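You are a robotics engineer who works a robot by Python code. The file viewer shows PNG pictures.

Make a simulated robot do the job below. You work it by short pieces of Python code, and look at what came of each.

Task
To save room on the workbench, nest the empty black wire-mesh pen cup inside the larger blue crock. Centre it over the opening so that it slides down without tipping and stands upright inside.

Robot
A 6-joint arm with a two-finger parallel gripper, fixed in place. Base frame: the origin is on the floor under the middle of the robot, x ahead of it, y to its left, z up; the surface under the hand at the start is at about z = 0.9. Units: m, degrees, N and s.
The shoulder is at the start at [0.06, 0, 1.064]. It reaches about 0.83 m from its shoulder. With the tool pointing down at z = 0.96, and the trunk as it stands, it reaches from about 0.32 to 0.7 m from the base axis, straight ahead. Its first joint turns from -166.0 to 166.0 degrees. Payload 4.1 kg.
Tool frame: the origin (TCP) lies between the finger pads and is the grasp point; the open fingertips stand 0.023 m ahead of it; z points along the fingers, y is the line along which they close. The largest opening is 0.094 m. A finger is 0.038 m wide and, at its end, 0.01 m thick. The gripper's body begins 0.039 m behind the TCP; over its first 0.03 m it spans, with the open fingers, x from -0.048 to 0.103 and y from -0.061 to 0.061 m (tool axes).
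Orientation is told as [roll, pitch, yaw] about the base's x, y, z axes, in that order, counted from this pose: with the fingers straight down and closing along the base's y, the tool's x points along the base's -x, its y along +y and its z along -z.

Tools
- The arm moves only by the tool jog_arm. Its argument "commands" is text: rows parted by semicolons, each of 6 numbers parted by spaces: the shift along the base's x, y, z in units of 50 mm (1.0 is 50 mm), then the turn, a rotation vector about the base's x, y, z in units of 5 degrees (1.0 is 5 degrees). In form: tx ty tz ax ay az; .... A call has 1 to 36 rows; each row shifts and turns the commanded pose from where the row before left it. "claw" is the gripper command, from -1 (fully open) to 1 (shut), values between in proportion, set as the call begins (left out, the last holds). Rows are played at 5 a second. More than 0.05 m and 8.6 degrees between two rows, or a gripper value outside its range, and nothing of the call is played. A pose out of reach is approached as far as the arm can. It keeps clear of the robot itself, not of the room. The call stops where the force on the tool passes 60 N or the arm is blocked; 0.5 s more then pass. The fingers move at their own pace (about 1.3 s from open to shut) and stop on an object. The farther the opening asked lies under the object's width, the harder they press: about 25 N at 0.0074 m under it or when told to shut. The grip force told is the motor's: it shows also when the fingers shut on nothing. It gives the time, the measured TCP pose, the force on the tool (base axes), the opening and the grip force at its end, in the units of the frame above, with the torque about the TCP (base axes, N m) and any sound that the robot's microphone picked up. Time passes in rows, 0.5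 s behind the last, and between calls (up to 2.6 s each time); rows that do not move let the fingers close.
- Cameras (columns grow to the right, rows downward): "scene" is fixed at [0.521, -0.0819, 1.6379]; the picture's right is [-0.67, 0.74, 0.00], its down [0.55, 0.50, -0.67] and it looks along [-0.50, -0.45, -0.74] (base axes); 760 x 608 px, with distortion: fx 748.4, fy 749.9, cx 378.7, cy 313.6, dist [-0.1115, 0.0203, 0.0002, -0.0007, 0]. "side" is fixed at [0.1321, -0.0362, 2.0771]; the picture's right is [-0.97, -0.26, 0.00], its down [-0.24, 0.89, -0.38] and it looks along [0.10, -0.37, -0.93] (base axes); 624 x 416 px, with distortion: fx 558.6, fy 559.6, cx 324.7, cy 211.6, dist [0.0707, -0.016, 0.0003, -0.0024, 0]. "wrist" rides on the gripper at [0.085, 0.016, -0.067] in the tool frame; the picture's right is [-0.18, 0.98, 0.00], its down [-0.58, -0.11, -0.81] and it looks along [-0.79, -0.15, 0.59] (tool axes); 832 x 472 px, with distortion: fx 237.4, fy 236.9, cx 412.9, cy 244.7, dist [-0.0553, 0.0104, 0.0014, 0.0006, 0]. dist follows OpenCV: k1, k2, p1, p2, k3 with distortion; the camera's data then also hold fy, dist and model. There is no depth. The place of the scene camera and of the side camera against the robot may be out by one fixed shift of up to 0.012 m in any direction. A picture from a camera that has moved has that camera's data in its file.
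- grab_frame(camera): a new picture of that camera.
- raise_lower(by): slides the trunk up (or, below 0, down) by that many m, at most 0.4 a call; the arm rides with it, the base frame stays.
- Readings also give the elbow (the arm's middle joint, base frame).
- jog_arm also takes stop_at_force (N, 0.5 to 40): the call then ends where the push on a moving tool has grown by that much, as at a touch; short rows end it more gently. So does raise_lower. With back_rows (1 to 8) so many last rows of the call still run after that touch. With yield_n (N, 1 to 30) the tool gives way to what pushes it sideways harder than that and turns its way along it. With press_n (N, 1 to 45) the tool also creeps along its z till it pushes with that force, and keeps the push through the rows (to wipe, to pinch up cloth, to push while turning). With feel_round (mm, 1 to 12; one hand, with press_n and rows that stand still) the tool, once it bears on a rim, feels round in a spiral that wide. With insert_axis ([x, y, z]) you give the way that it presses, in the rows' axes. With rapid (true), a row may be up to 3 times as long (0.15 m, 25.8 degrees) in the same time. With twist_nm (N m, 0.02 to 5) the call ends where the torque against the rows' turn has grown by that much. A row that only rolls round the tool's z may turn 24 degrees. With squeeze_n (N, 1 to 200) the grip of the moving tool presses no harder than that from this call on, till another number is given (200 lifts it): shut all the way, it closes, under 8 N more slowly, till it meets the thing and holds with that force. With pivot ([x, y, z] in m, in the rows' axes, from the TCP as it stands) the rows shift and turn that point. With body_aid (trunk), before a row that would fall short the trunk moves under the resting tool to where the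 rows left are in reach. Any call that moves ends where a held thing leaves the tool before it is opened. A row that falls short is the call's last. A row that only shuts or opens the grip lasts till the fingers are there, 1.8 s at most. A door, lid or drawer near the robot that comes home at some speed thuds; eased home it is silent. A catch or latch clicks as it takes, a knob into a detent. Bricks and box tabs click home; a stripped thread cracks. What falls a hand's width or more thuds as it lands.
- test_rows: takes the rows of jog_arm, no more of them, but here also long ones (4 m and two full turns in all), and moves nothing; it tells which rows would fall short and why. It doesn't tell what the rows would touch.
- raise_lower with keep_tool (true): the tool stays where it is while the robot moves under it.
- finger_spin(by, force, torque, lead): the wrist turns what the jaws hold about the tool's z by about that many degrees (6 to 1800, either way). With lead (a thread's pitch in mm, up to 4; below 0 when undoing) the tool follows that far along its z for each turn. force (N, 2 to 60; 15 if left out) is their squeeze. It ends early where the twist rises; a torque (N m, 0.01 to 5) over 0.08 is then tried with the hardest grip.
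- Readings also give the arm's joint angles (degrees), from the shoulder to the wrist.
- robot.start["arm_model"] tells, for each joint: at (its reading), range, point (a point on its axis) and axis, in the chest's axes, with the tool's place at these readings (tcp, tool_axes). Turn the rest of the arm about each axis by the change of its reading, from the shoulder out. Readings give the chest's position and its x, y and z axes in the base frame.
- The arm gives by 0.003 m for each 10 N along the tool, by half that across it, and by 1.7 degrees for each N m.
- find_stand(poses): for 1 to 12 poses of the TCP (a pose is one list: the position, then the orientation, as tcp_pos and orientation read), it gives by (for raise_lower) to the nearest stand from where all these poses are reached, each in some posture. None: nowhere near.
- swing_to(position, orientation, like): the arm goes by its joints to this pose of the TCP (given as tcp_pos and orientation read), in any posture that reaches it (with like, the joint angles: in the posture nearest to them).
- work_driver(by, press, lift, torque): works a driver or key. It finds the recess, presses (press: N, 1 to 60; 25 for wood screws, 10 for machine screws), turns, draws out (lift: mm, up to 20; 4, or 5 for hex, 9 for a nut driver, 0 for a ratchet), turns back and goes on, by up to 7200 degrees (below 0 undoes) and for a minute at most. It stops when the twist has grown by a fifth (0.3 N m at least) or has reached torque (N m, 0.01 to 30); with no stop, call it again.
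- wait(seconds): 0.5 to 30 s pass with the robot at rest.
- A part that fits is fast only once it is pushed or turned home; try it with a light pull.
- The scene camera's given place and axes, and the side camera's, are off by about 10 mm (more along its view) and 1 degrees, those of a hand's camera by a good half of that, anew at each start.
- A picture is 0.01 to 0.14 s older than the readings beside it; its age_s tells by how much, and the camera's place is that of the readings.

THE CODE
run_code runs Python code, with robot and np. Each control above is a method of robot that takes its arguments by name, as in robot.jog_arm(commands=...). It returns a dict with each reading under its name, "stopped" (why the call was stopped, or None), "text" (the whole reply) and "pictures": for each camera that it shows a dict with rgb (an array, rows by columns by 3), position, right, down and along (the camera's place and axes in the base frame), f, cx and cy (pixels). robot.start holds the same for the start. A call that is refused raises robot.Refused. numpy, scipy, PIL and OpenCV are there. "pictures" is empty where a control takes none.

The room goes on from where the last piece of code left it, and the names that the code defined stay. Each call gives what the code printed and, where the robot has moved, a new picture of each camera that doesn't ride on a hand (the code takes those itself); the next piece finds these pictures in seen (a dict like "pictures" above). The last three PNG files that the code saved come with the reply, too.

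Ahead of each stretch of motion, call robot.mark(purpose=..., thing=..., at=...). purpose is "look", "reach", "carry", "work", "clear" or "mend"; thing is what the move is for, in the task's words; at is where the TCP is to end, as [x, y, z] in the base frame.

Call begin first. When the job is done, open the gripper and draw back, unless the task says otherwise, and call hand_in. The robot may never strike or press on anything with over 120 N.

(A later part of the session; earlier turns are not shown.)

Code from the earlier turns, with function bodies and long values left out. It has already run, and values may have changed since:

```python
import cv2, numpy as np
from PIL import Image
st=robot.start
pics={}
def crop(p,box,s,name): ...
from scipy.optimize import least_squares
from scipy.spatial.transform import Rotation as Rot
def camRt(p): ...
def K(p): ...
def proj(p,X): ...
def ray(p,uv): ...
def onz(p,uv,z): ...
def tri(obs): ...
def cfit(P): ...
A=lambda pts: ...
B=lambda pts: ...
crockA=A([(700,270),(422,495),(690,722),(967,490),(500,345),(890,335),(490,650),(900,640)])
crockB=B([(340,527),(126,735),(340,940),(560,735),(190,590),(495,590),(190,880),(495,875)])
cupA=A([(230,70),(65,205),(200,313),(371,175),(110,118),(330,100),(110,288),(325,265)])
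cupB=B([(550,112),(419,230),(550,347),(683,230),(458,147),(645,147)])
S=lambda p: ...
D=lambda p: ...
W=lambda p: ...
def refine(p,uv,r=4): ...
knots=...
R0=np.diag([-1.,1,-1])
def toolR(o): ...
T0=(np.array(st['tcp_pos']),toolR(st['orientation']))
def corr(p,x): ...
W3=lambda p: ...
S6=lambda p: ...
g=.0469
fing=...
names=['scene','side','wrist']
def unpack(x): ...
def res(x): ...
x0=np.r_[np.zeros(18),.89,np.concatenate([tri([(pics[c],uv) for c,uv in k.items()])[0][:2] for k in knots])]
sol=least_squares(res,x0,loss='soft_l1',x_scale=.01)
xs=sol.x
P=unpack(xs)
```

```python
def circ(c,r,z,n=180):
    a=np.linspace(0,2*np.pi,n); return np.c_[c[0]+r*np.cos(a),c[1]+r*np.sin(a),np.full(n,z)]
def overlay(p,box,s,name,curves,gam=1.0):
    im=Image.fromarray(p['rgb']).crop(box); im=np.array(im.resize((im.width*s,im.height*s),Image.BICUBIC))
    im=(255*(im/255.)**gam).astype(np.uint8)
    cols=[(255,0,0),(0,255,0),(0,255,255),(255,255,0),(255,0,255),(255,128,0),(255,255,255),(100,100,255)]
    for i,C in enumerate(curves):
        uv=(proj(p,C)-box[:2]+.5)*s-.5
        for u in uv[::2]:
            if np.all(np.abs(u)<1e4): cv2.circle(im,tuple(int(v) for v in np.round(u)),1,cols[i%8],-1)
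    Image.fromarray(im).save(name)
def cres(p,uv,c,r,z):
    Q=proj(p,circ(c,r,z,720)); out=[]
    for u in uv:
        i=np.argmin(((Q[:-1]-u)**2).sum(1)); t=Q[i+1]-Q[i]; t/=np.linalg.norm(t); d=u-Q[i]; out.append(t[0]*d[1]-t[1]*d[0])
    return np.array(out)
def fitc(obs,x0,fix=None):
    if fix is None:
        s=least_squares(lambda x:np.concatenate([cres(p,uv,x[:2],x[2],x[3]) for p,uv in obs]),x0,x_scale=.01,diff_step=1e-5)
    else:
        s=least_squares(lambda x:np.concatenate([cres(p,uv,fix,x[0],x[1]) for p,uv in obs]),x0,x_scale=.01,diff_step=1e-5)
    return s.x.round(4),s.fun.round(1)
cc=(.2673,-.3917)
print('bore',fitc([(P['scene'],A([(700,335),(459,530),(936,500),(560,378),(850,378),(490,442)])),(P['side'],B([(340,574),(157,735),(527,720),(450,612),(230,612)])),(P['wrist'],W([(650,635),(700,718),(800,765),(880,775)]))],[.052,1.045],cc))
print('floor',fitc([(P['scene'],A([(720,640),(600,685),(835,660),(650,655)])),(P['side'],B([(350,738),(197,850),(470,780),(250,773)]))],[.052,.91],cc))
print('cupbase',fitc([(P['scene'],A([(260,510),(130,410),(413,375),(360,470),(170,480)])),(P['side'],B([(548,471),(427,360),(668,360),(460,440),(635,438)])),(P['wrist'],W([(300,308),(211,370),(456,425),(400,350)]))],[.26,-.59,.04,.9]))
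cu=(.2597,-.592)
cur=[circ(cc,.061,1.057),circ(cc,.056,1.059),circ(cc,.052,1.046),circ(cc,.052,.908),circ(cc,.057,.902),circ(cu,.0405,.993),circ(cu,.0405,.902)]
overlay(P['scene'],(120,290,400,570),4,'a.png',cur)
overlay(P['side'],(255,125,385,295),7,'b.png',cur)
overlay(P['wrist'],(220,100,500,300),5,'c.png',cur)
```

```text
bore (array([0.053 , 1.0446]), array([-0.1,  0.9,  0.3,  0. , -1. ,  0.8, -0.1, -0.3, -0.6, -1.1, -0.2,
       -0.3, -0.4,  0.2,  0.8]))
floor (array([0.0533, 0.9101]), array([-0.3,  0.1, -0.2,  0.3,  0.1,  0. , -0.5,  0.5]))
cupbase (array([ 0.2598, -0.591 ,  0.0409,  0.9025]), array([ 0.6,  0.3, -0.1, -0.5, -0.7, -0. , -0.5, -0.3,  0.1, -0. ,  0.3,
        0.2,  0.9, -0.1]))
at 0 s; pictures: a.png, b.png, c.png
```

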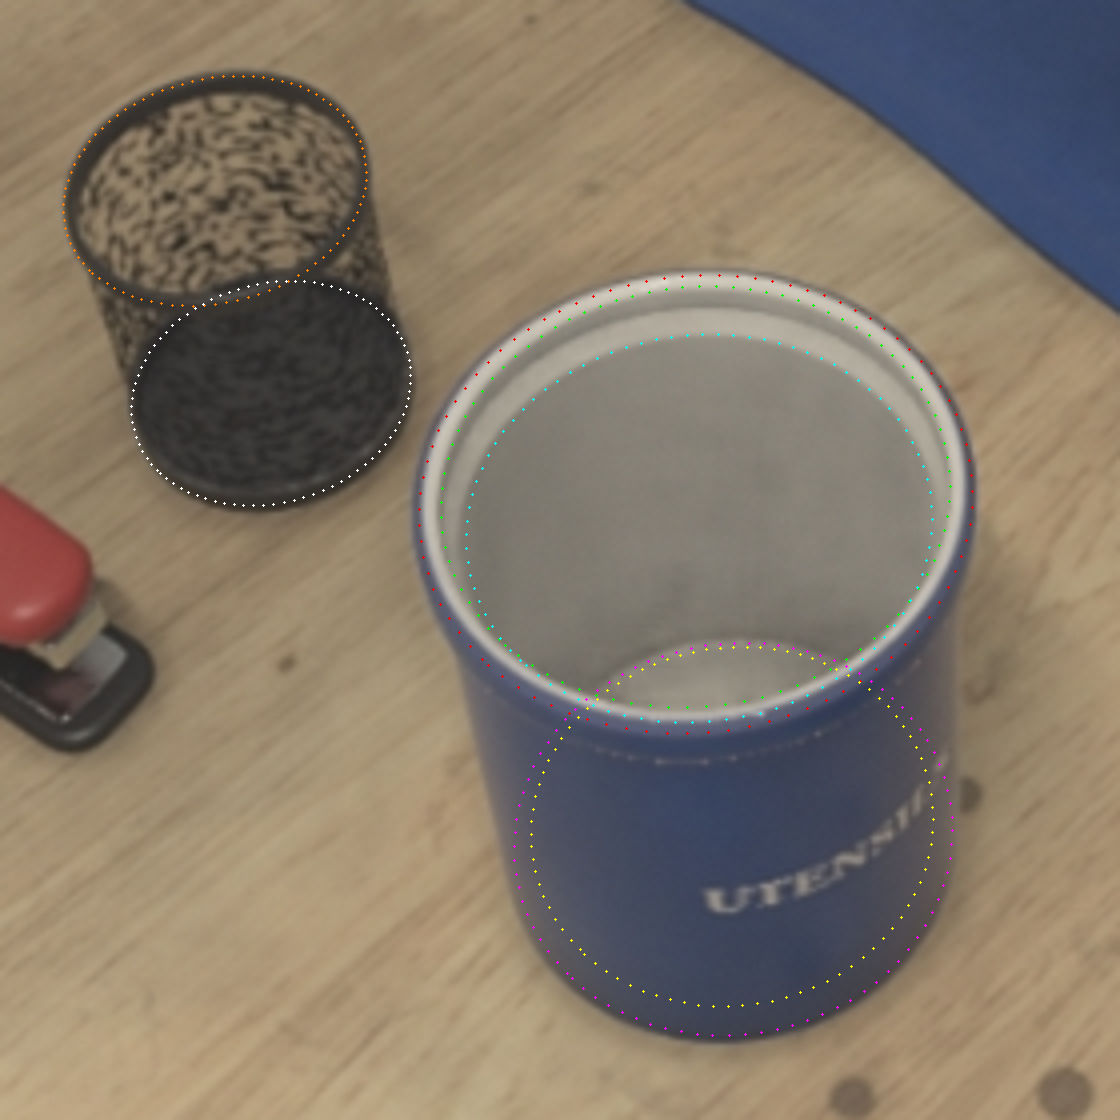

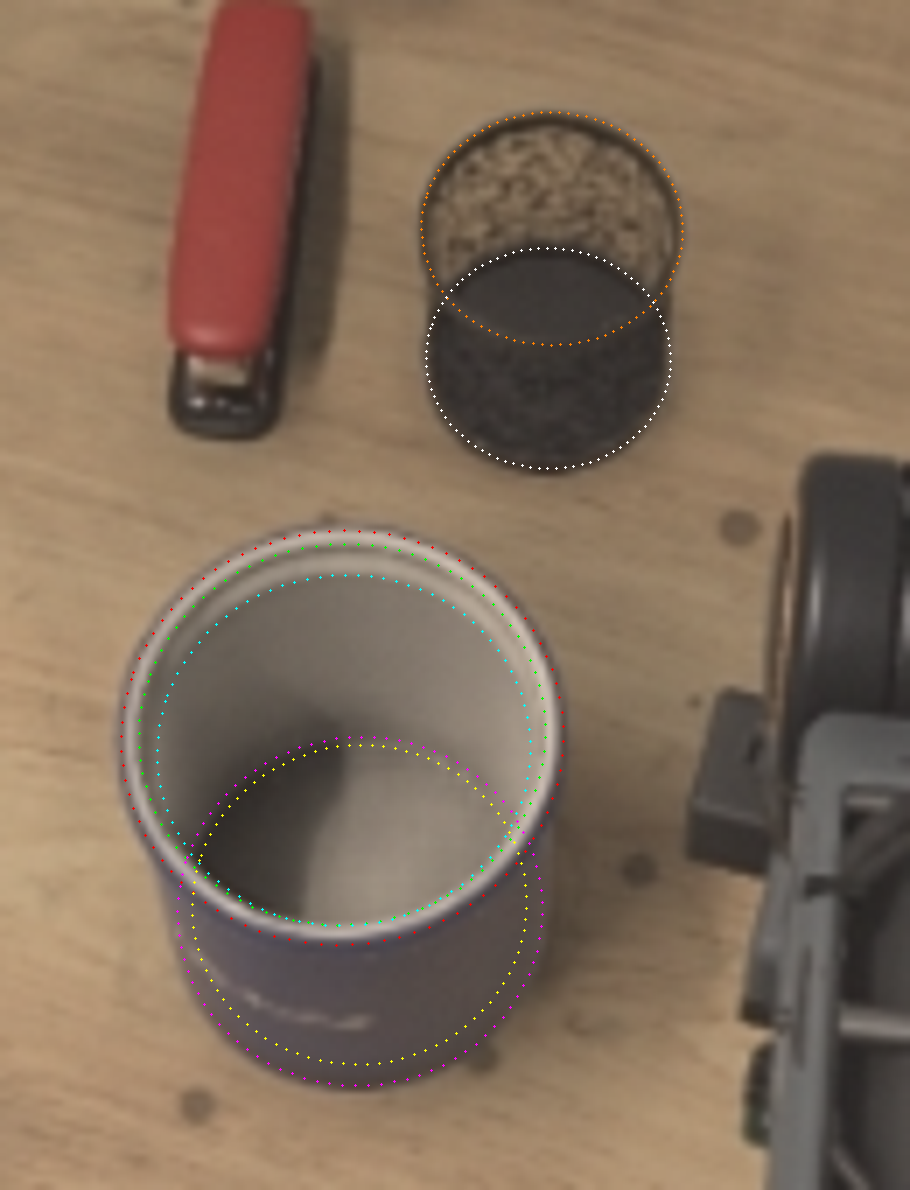

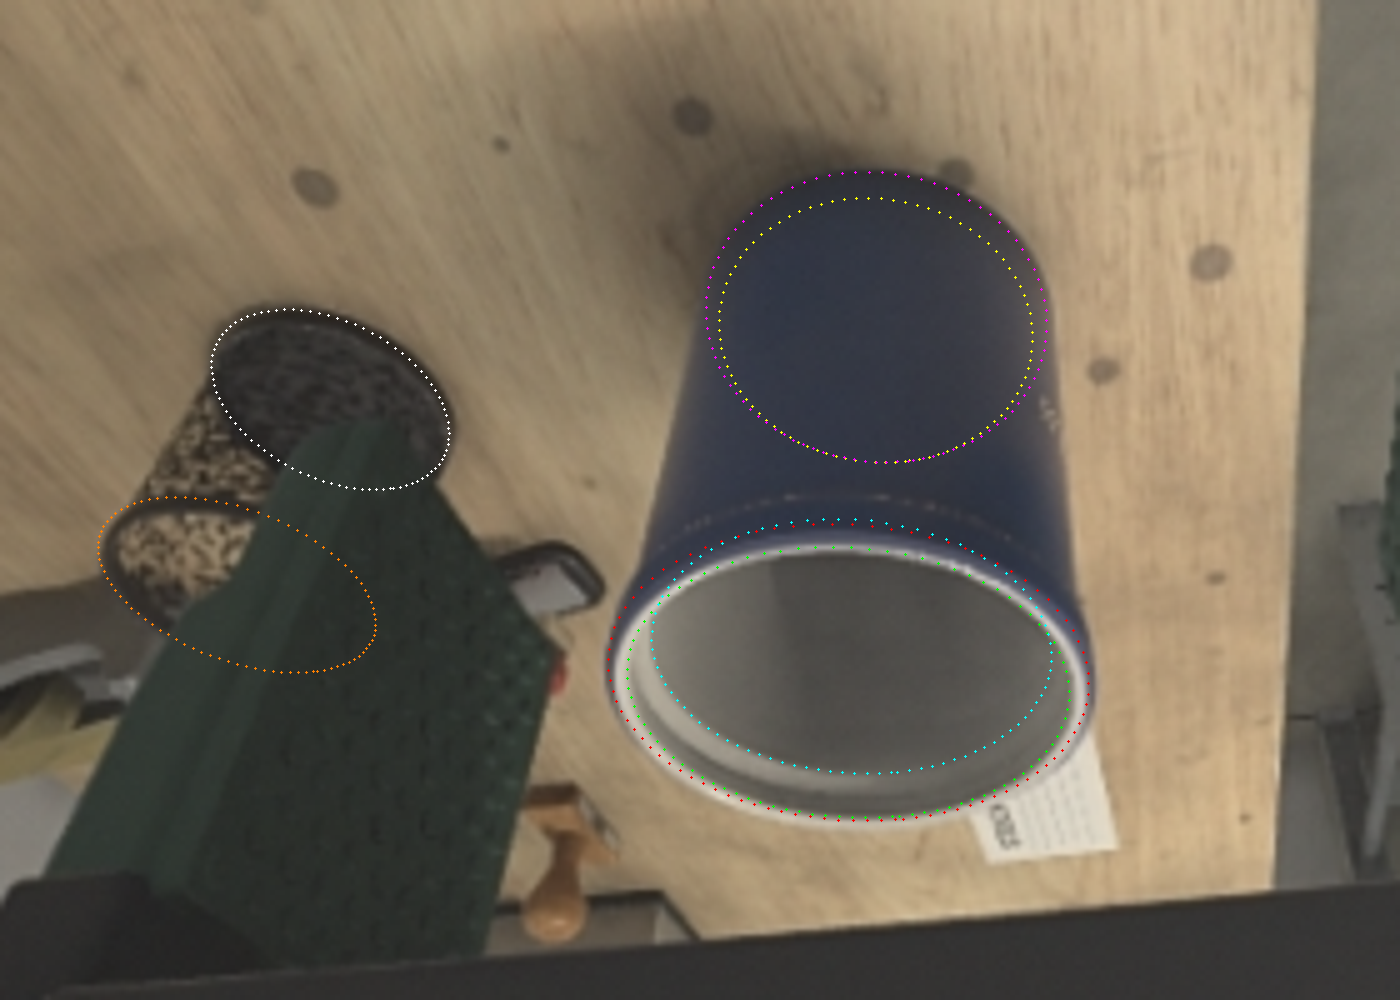

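```python
def tp(c,X): return proj(P[c],T0[0]+T0[1]@np.array(X))[0]
def r_(x): return np.r_[tp('wrist',(x[0],-x[1],x[2]))-W3((147,505)),tp('wrist',(x[0],x[1],x[2]))-W3((1157,423)),tp('scene',(-x[0],x[1],x[2]))-S6((748,744)),tp('scene',(-x[0],-x[1],x[2]))-S6((179,410))]
s=least_squares(r_,[.025,.05,-.04]);print('rail',s.x.round(4),s.fun.round(1))
def onx(c,uv,x):
    t,d=ray(P[c],uv); t=T0[1].T@(t-T0[0]); d=d[0]@T0[1]; return (t+d*(x-t[0])/d[0]).round(4)
for n,uv in [('tip out',(1045,58)),('step lo',(1090,143)),('step hi',(1120,150)),('top',(1224,325)),('tip in',(972,60))]: print(n,onx('wrist',W3(uv),.019))
for n,uv in [('car out',(1245,327)),('car in',(1125,340)),('car out top',(1295,422))]: print(n,onx('wrist',W3(uv),.019),onx('wrist',W3(uv),.021))
for n,uv in [('box',(445,665)),('box',(265,560))]: print(n,onx('scene',S6(uv),-.048))
for n,uv in [('car',(850,845)),('car',(783,808)),('step',(808,985)),('top',(846,845))]: print(n,onx('scene',S6(uv),-.019),onx('scene',S6(uv),-.021))

def path_rows(pts,n,ease=True):
    from scipy.interpolate import BPoly
    pts=np.array(pts,float); bp=BPoly(pts[:,None,:],[0,1])
    u=np.linspace(0,1,500);Q=bp(u);L=np.r_[0,np.cumsum(np.linalg.norm(np.diff(Q,axis=0),axis=1))]
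    s=np.linspace(0,1,n+1); s=(1-np.cos(np.pi*s))/2*.8+.2*s if ease else s
    Wp=np.c_[[np.interp(s*L[-1],L,Q[:,i]) for i in range(3)]].T
    return '; '.join('%.4f %.4f %.4f 0 0 0'%tuple(d/.05) for d in np.diff(Wp,axis=0)),Wp
cur_p=np.array(st['tcp_pos'])
pre=np.array([.2597,-.555,1.04])
rows,Wp=path_rows([cur_p,[.19,-.50,1.18],[.2597,-.56,1.15],pre],11)
print(Wp.round(3)); print(robot.test_rows(commands=rows+'; 0 0 -0.7 0 0 0; 0 0 3.7 0 0 0; 0.15 4 0 0 0 0; 0 0 -3.3 0 0 0')['text'])
```

```text
rail [ 0.0261  0.0466 -0.039 ] [ 0.4  0.6  0.5 -0.3 -0.5  0.4  0.8  0.9]
tip out [0.019  0.0564 0.0214]
step lo [0.019  0.0563 0.0029]
step hi [0.019  0.0592 0.001 ]
top [ 0.019   0.0599 -0.0256]
tip in [0.019  0.047  0.0234]
car out [ 0.019   0.0616 -0.0261] [ 0.021   0.0602 -0.0274]
car in [ 0.019   0.0504 -0.0261] [ 0.021   0.0494 -0.0275]
car out top [ 0.019   0.0614 -0.0366] [ 0.021   0.06   -0.0376]
box [-0.048   0.0147 -0.0473]
box [-0.048  -0.0146 -0.0468]
car [-0.019   0.0603 -0.0257] [-0.021   0.0613 -0.0279]
car [-0.019   0.0499 -0.0253] [-0.021   0.0509 -0.0274]
step [-0.019   0.0587  0.0016] [-0.021   0.0597 -0.0007]
top [-0.019   0.0598 -0.0254] [-0.021   0.0608 -0.0275]
[[ 0.115 -0.339  1.177]
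 [ 0.12  -0.349  1.177]
 [ 0.13  -0.369  1.177]
 [ 0.144 -0.397  1.176]
 [ 0.163 -0.431  1.174]
 [ 0.185 -0.467  1.167]
 [ 0.21  -0.502  1.155]
 [ 0.233 -0.531  1.133]
 [ 0.25  -0.548  1.103]
 [ 0.257 -0.554  1.074]
 [ 0.259 -0.555  1.052]
 [ 0.26  -0.555  1.04 ]]
would fall short: row 13 (row 13: the arm is stretched; short by 0.03 m and 0.0 degrees; another posture of the arm reaches the last pose; with body_aid the robot looks for a place from which the rows are in reach)
at 0 s; pictures: scene, side
```

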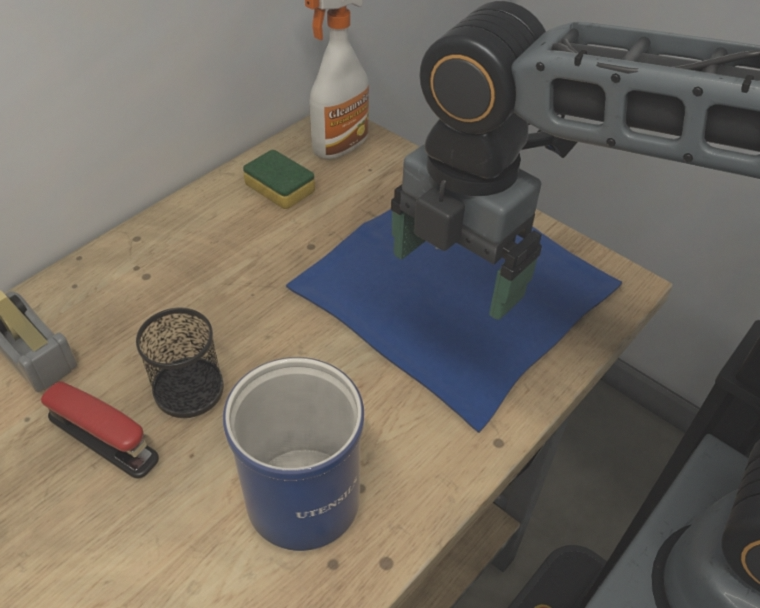

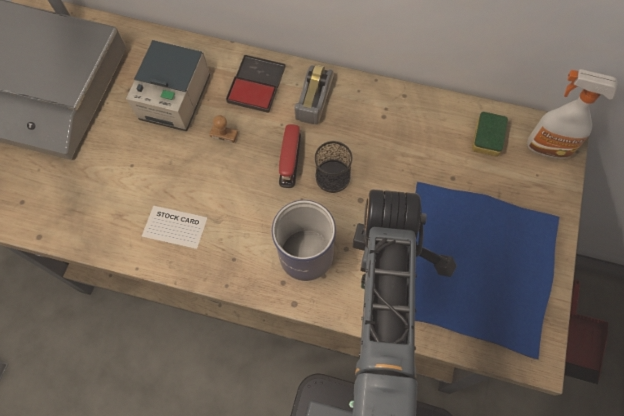

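```python
grasp=np.array([.2597,-.555,1.005])
rows2,Wp2=path_rows([grasp,[.2597,-.555,1.11],[.26,-.53,1.24],[.2673,-.37,1.22],[.2673,-.356,1.19]],14)
t=robot.test_rows(commands=rows+'; 0 0 -0.7 0 0 0; '+rows2+'; 0 0 -3.3 0 0 0')['text'];print(t);print(Wp2.round(3))
if 'would fall short' not in t:
    robot.mark(purpose='reach',thing='black wire-mesh pen cup',at=list(grasp))
    r=robot.jog_arm(commands=rows,claw=0.28);print(r['text'])
    cmd=pre.copy()
    def snap():
        o={}
        for c in names:
            q=robot.grab_frame(camera=c);o[c]=q['pictures'][c]
        o['r']=q
        return o
    s1=snap();print(s1['r']['text'])
    def CP(s): return {c:corr(s[c],xs[6*i:6*i+6]) for i,c in enumerate(names)}
    P1=CP(s1)
    overlay(P1['wrist'],(200,30,680,330),3,'a.png',cur,.7)
    overlay(P1['scene'],(90,200,330,440),5,'b.png',cur,.8)
```

```text
every row is in reach
[[ 0.26  -0.555  1.005]
 [ 0.26  -0.555  1.013]
 [ 0.26  -0.554  1.028]
 [ 0.26  -0.553  1.049]
 [ 0.26  -0.549  1.076]
 [ 0.26  -0.542  1.105]
 [ 0.261 -0.529  1.136]
 [ 0.261 -0.509  1.165]
 [ 0.262 -0.482  1.188]
 [ 0.264 -0.452  1.202]
 [ 0.265 -0.422  1.208]
 [ 0.266 -0.395  1.208]
 [ 0.267 -0.375  1.203]
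 [ 0.267 -0.361  1.196]
 [ 0.267 -0.356  1.19 ]]
time_s: 2.7
tcp_pos: [0.2592, -0.558, 1.0381]
orientation: [0.1, -0.2, 0.1]
contact_force: [0.0, 0.8, -0.6]
wrist_torque: [0.02, -0.01, 0.0]
finger_gap: 0.0344
grasp_force: 0.0
joint angles: [70.3, 47.4, 0.0, 54.3, 0.1, 78.3, -70.3]
elbow: [0.1477, -0.2399, 1.2506]
joints allow a turn about the tool's z of: [240.0, -100.0]
trunk travel left (down, up): [-0.494, 0.096]
chest position: [0.0006, 0.0006, 1.064]
chest axes: [[1.0, 0.0, 0.0], [0.0, 1.0, 0.0001], [0.0, -0.0001, 1.0]]
taken
at 3 s; pictures: scene, side, a.png, b.png
```

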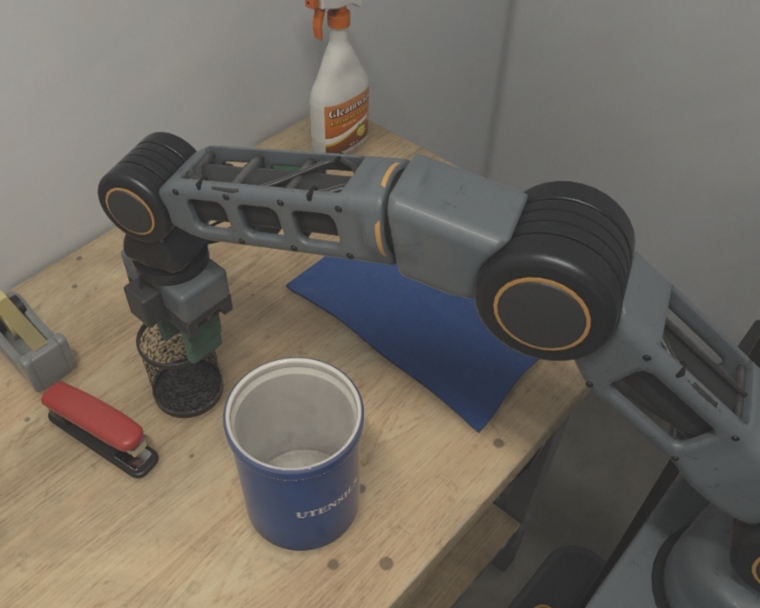

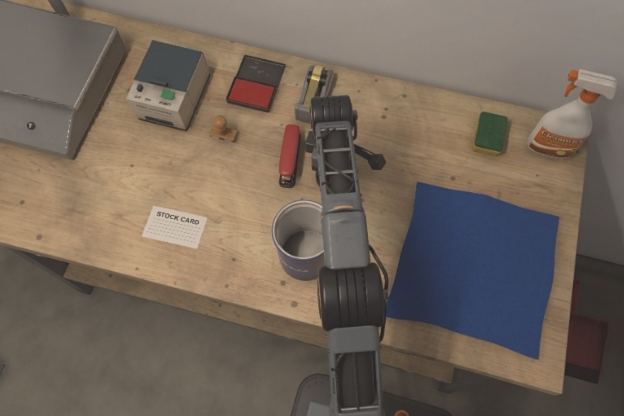

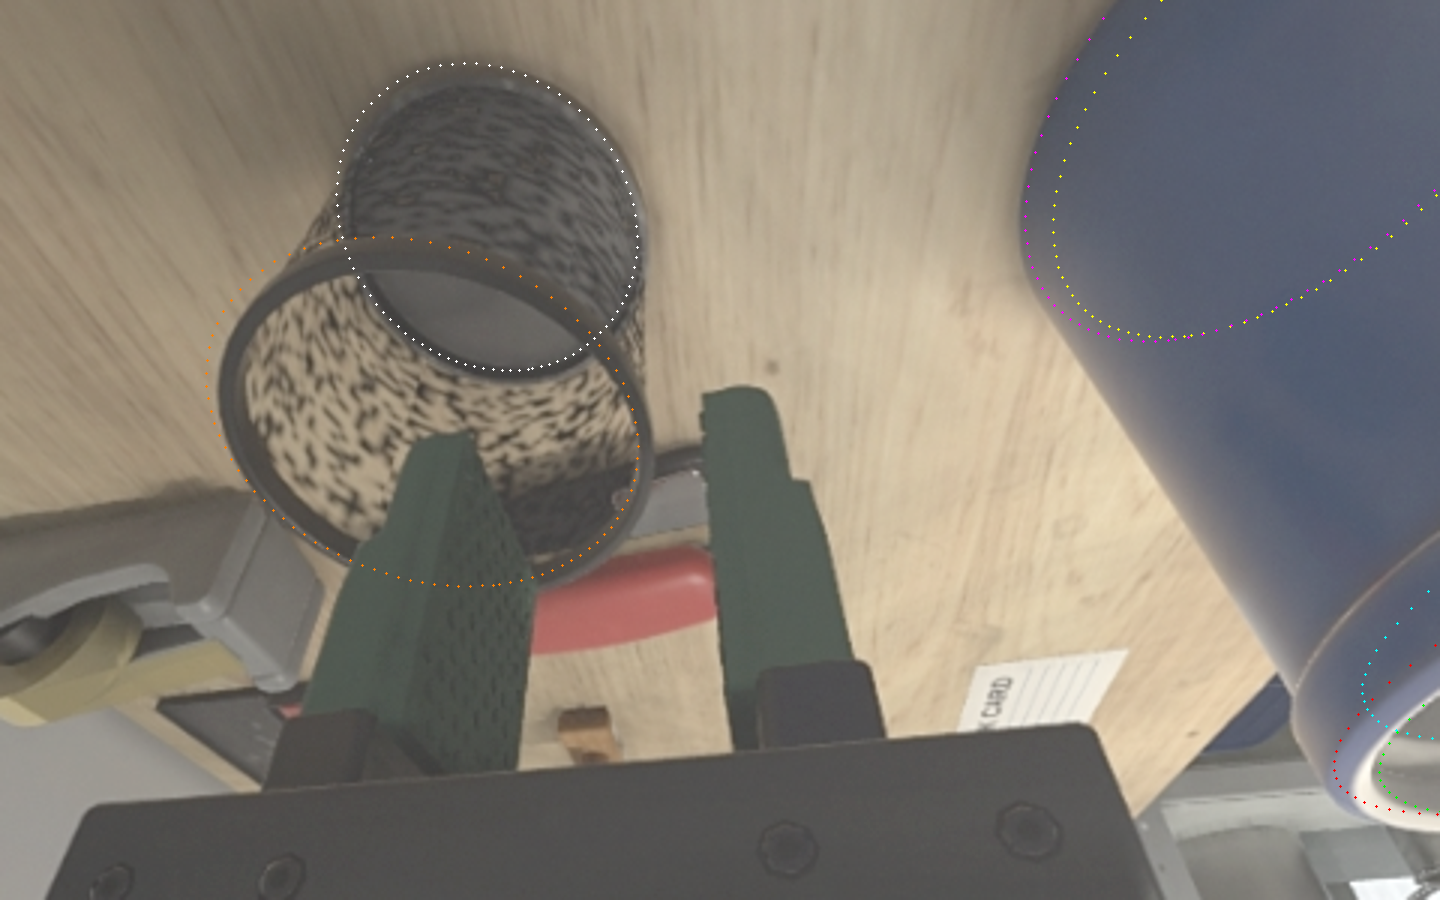

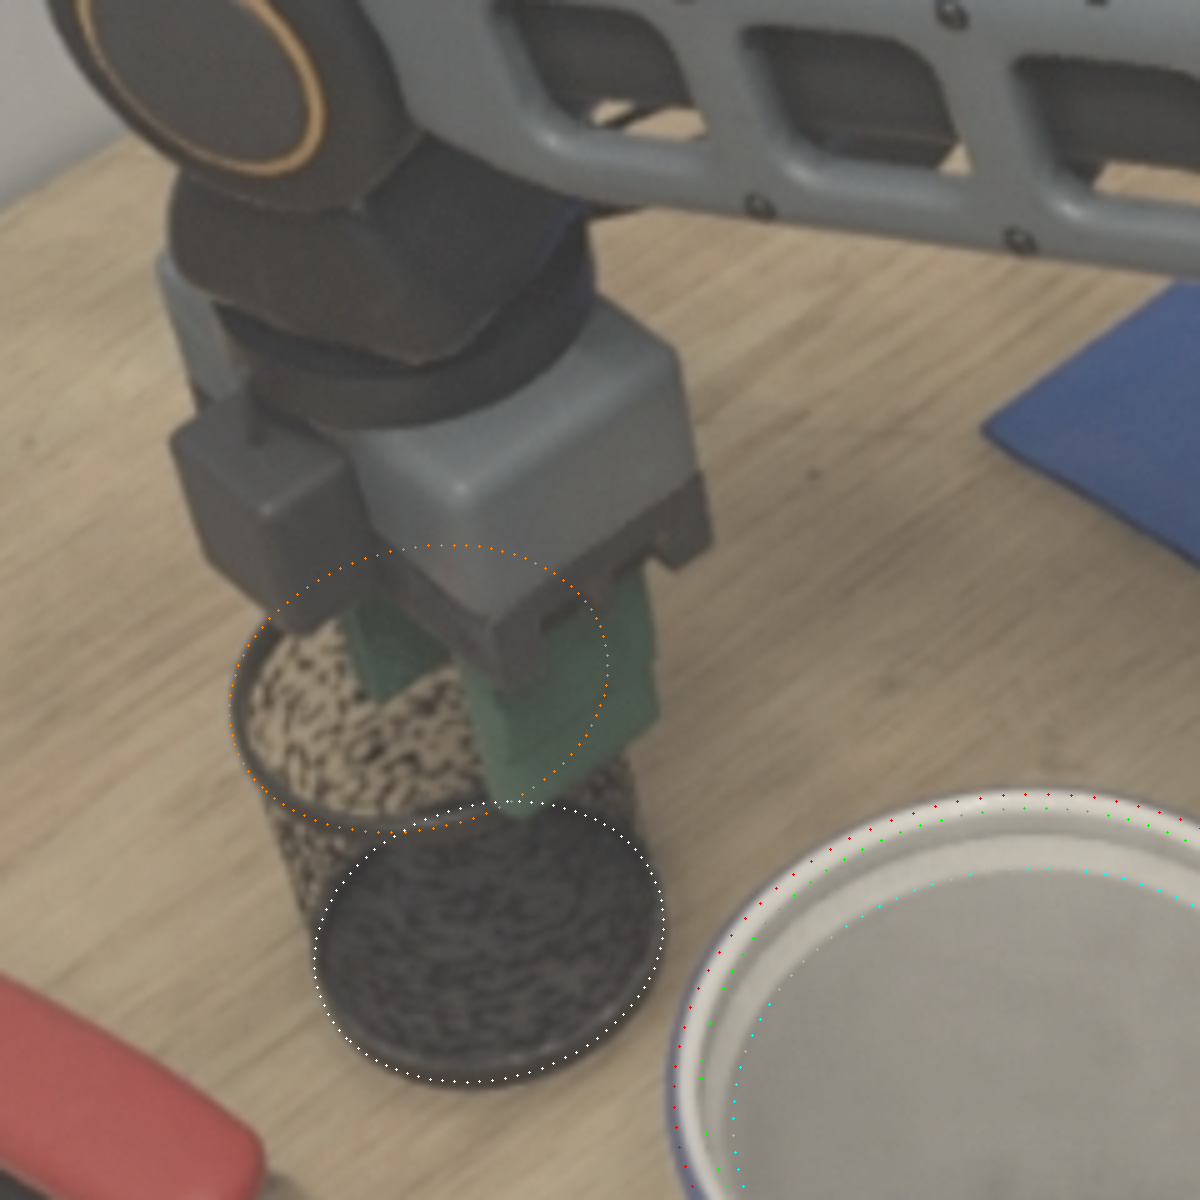

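```python
Rw,tw=camRt(pics['wrist']); cam_t=T0[1].T@(tw-T0[0]); cam_R=Rw@T0[1]
print(cam_t)
def tool_of(p):
    R,t=camRt(p); Rt=R.T@cam_R
    return t-Rt@cam_t,Rt
T1=tool_of(s1['wrist']);print(T1[0],Rot.from_matrix(T1[1]@R0).as_euler('xyz',degrees=True))
print(st['pictures']['wrist']['position'],pics['wrist']['position'])
V=lambda p:(np.array(p,float)+.5)/3-.5+[200,30]
rimW=V([(218,390),(240,315),(300,262),(400,239),(500,255),(580,305),(630,370),(654,455),(635,535),(590,575),(550,590),(340,565),(270,515),(232,455)])
print('rim wrist only r=.0405',least_squares(lambda x:cres(P1['wrist'],rimW,x[:2],.0408,x[2]),[.26,-.59,.993],x_scale=.01,diff_step=1e-5).x)
print('rim all',fitc([(P1['wrist'],rimW),(P['scene'],cupA),(P['side'],cupB)],[.26,-.59,.04,.993]))
baseW=V([(470,65),(390,95),(343,170),(560,88),(620,150),(648,235),(520,381)])
print('base',least_squares(lambda x:cres(P1['wrist'],baseW,x[:2],x[2],.9025),[.26,-.59,.04],x_scale=.01,diff_step=1e-5).x)
g=.0172
for X,uv in [((.019,g,.023),V((703,394))),((.019,-g,.023),V((473,432)))]: print(proj(P1['wrist'],T1[0]+T1[1]@np.array(X))-uv)
U=lambda p:(np.array(p,float)+.5)/5-.5+[90,200]
for X,uv in [((-.019,g+.01,.023),U((522,823))),((.019,g+.01,.023),U((660,720))),((-.019,-g,.023),U((383,704))),((-.026,.0466,-.039),U((510,693))),((.026,.0466,-.039),U((713,543)))]: print(proj(P1['scene'],T1[0]+T1[1]@np.array(X))-uv)
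```

```text
[ 0.08486151  0.01344833 -0.06604821]
[ 0.26021041 -0.55557508  1.03853763] [ 0.15644049 -0.21729551 -0.00480438]
[ 0.0302 -0.3256  1.2427] [ 0.0302 -0.3256  1.2427]
rim wrist only r=.0405 [ 0.25960579 -0.58790362  0.99745355]
rim all (array([ 0.2605, -0.5885,  0.0413,  0.9962]), array([-1.1, -1.3, -0.3,  0.9,  2.2,  0.8, -1.4, -2.2,  0.4,  0.9,  0.3,
        0.8,  1.3, -0.1,  1. , -0.6,  0.9, -0.5,  0.5, -0.5, -0. ,  0.4,
        0.2, -0.9, -0.6,  0.4, -0.4,  0.6]))
base [ 0.26189535 -0.59032197  0.04197442]
[[-0.90331564 -0.37668288]]
[[ 0.42592432 -0.95784041]]
[[-1.09952659  1.50785103]]
[[0.39875394 0.87006065]]
[[-0.41198494  2.05016525]]
[[-2.12929161  1.23944387]]
[[0.14810649 0.97935774]]
at 3 s; pictures: none, as the robot has not moved
```

```python
grasp=np.array([.2601,-.5517,1.0065])
robot.mark(purpose='reach',thing='black wire-mesh pen cup',at=list(grasp))
rows,_=path_rows([T1[0],[grasp[0],grasp[1],1.025],grasp],4)
r=robot.jog_arm(commands=rows);print(r['text'])
if r['stopped'] is None and abs(r['contact_force'][2])<4:
    r=robot.jog_arm(commands='0 0 0 0 0 0',claw=1,squeeze_n=20);print(r['text'])
s2=snap();P2=CP(s2);T2=tool_of(s2['wrist']);print(T2[0])
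cu=(.2602,-.5885)
overlay(P2['wrist'],(200,30,680,330),3,'a.png',[circ(cu,.041,.9965),circ(cu,.041,.9025)],.7)
overlay(P2['scene'],(90,200,330,440),5,'b.png',[],.8)
```

```text
time_s: 4.0
tcp_pos: [0.259, -0.5521, 1.0067]
orientation: [0.1, -0.2, 0.1]
contact_force: [0.0, -0.2, 0.6]
wrist_torque: [-0.03, -0.04, -0.03]
finger_gap: 0.0344
grasp_force: 0.0
joint angles: [70.2, 47.4, 0.0, 59.8, 0.1, 72.8, -70.3]
elbow: [0.1443, -0.2408, 1.2496]
joints allow a turn about the tool's z of: [240.0, -100.0]
trunk travel left (down, up): [-0.494, 0.096]
chest position: [0.0005, 0.0006, 1.064]
chest axes: [[1.0, 0.0, 0.0001], [0.0, 1.0, 0.0001], [-0.0001, -0.0001, 1.0]]
time_s: 5.1
tcp_pos: [0.2581, -0.5527, 1.0063]
orientation: [0.1, -0.2, 0.1]
contact_force: [1.0, 0.4, 0.5]
mean force: [0.33, 0.2, -0.19]
wrist_torque: [-0.03, 0.01, 0.01]
finger_gap: 0.0084
grasp_force: 15.1
joint angles: [70.2, 47.4, 0.0, 59.8, 0.1, 72.8, -70.2]
elbow: [0.1443, -0.2408, 1.2496]
joints allow a turn about the tool's z of: [240.0, -100.0]
trunk travel left (down, up): [-0.494, 0.096]
chest position: [0.0006, 0.0006, 1.064]
chest axes: [[1.0, 0.0, 0.0], [0.0, 1.0, 0.0], [0.0, 0.0, 1.0]]
[ 0.26020229 -0.5503524   1.00742254]
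at 5 s; pictures: scene, side, a.png, b.png
```

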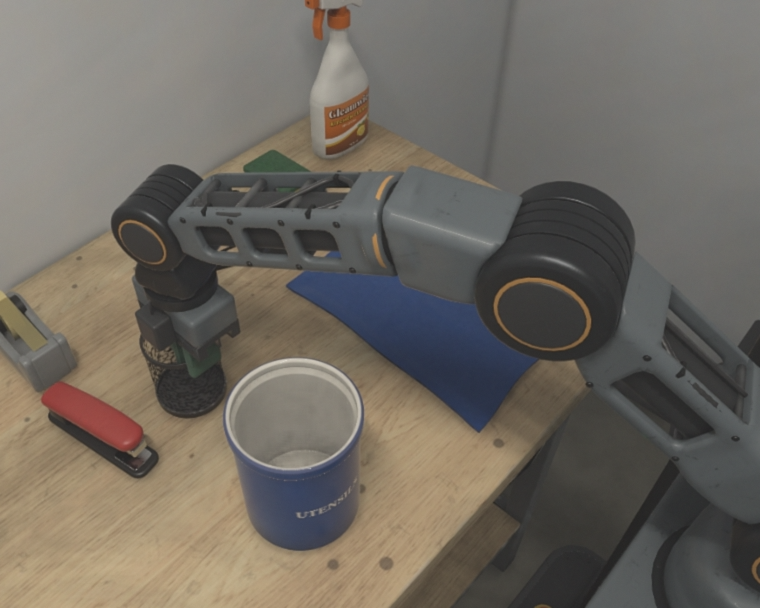

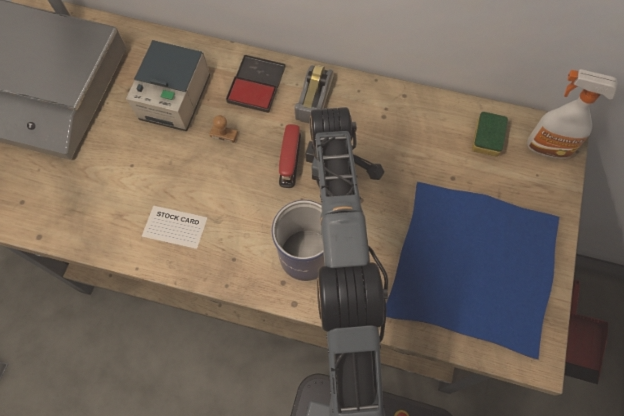

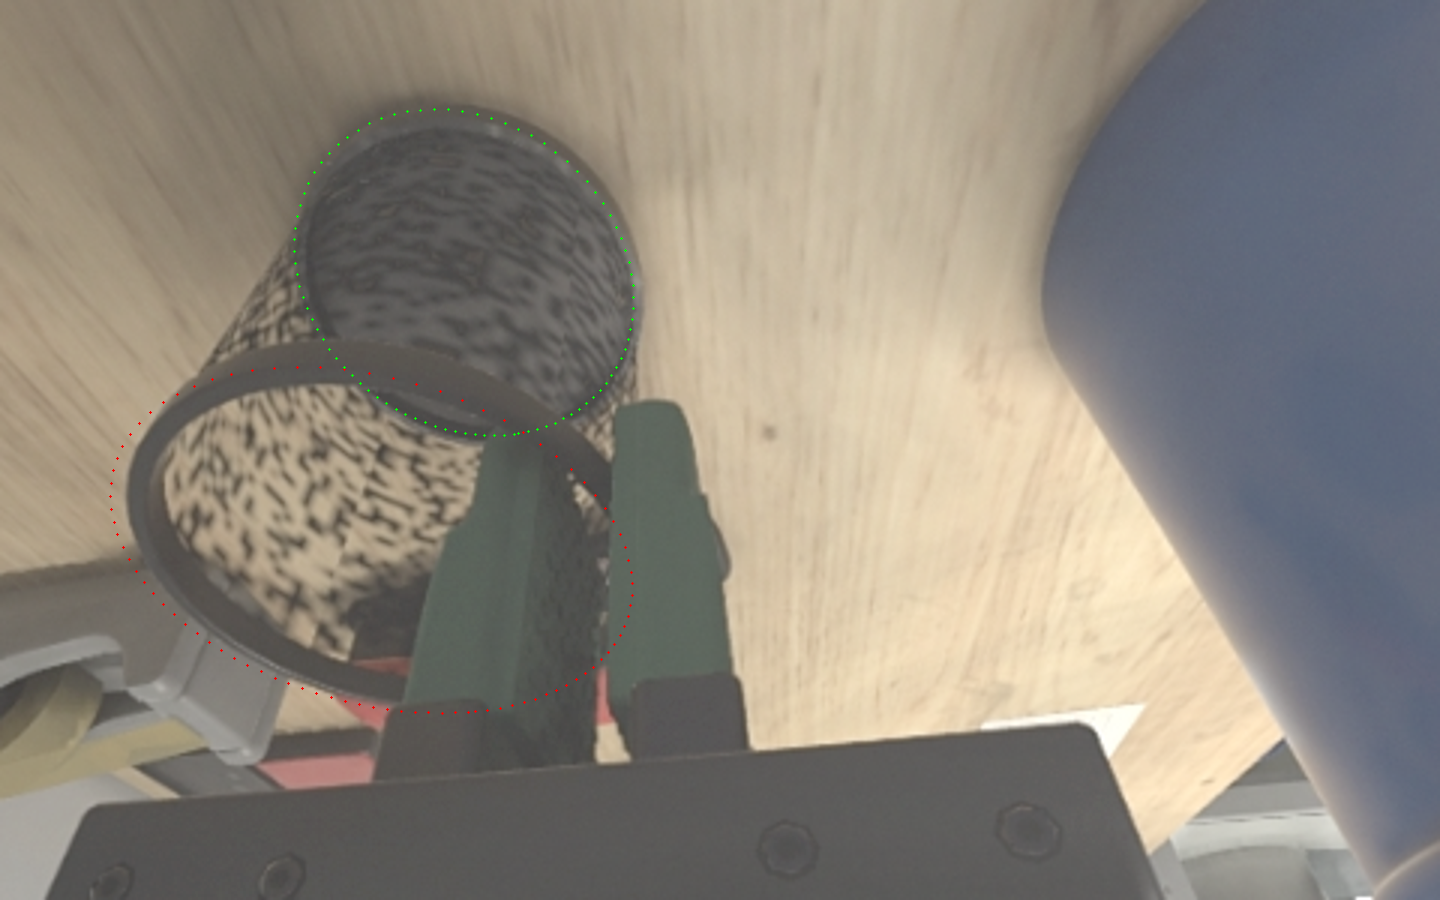

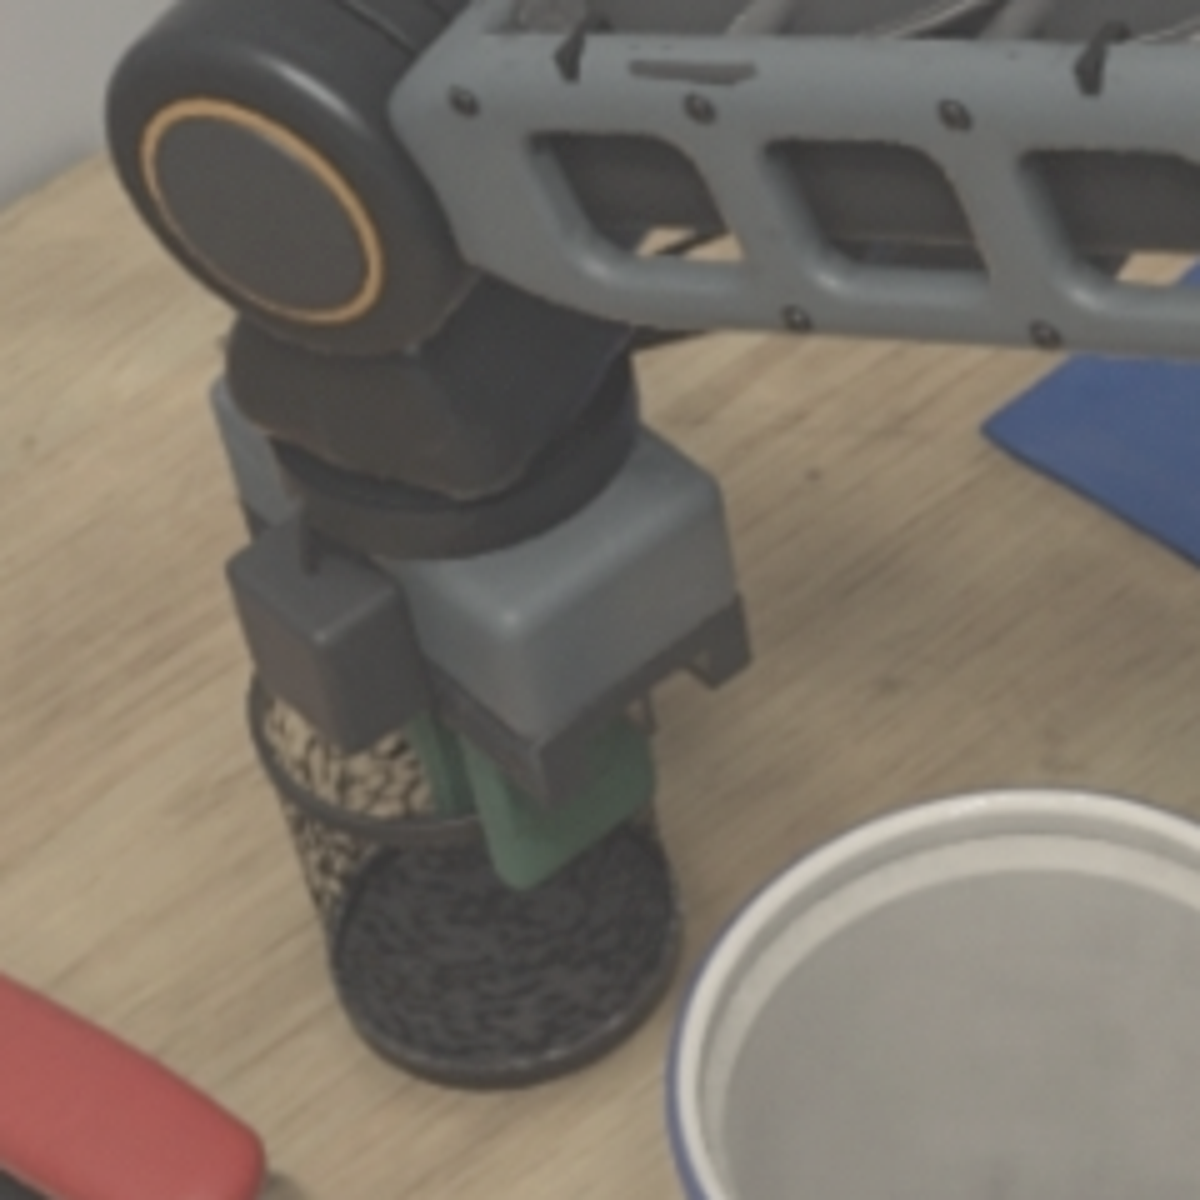

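```python
over=np.array([.2678,-.3555,1.188])
here=np.array([.2595,-.5514,1.007])
robot.mark(purpose='carry',thing='black wire-mesh pen cup',at=list(over))
rows,_=path_rows([here,[.2595,-.5514,1.11],[.26,-.53,1.24],[.2678,-.37,1.22],over],17)
r=robot.jog_arm(commands=rows);print(r['text'])
s3=snap();P3=CP(s3);T3=tool_of(s3['wrist']);print(T3[0])
ck=[circ(cc,.061,1.057),circ(cc,.056,1.059),circ(cc,.053,1.0446),circ(cc,.053,.91)]
overlay(P3['wrist'],(180,0,580,340),4,'a.png',ck,.7)
overlay(P3['scene'],(160,200,400,500),4,'b.png',[],.8)
```

```text
time_s: 8.9
tcp_pos: [0.2682, -0.3546, 1.1885]
orientation: [-0.1, -0.2, 0.1]
contact_force: [-0.3, -0.3, -1.4]
wrist_torque: [0.02, 0.01, 0.02]
finger_gap: 0.0084
grasp_force: 18.7
joint angles: [59.6, 6.6, 0.0, 90.4, 0.1, 82.9, -59.5]
elbow: [0.0948, -0.0598, 1.3718]
joints allow a turn about the tool's z of: [230.0, -110.0]
trunk travel left (down, up): [-0.494, 0.096]
chest position: [0.0005, 0.0007, 1.064]
chest axes: [[1.0, 0.0, 0.0001], [0.0, 1.0, 0.0], [-0.0001, 0.0, 1.0]]
[ 0.26919801 -0.35274648  1.18958604]
at 9 s; pictures: scene, side, a.png, b.png
```

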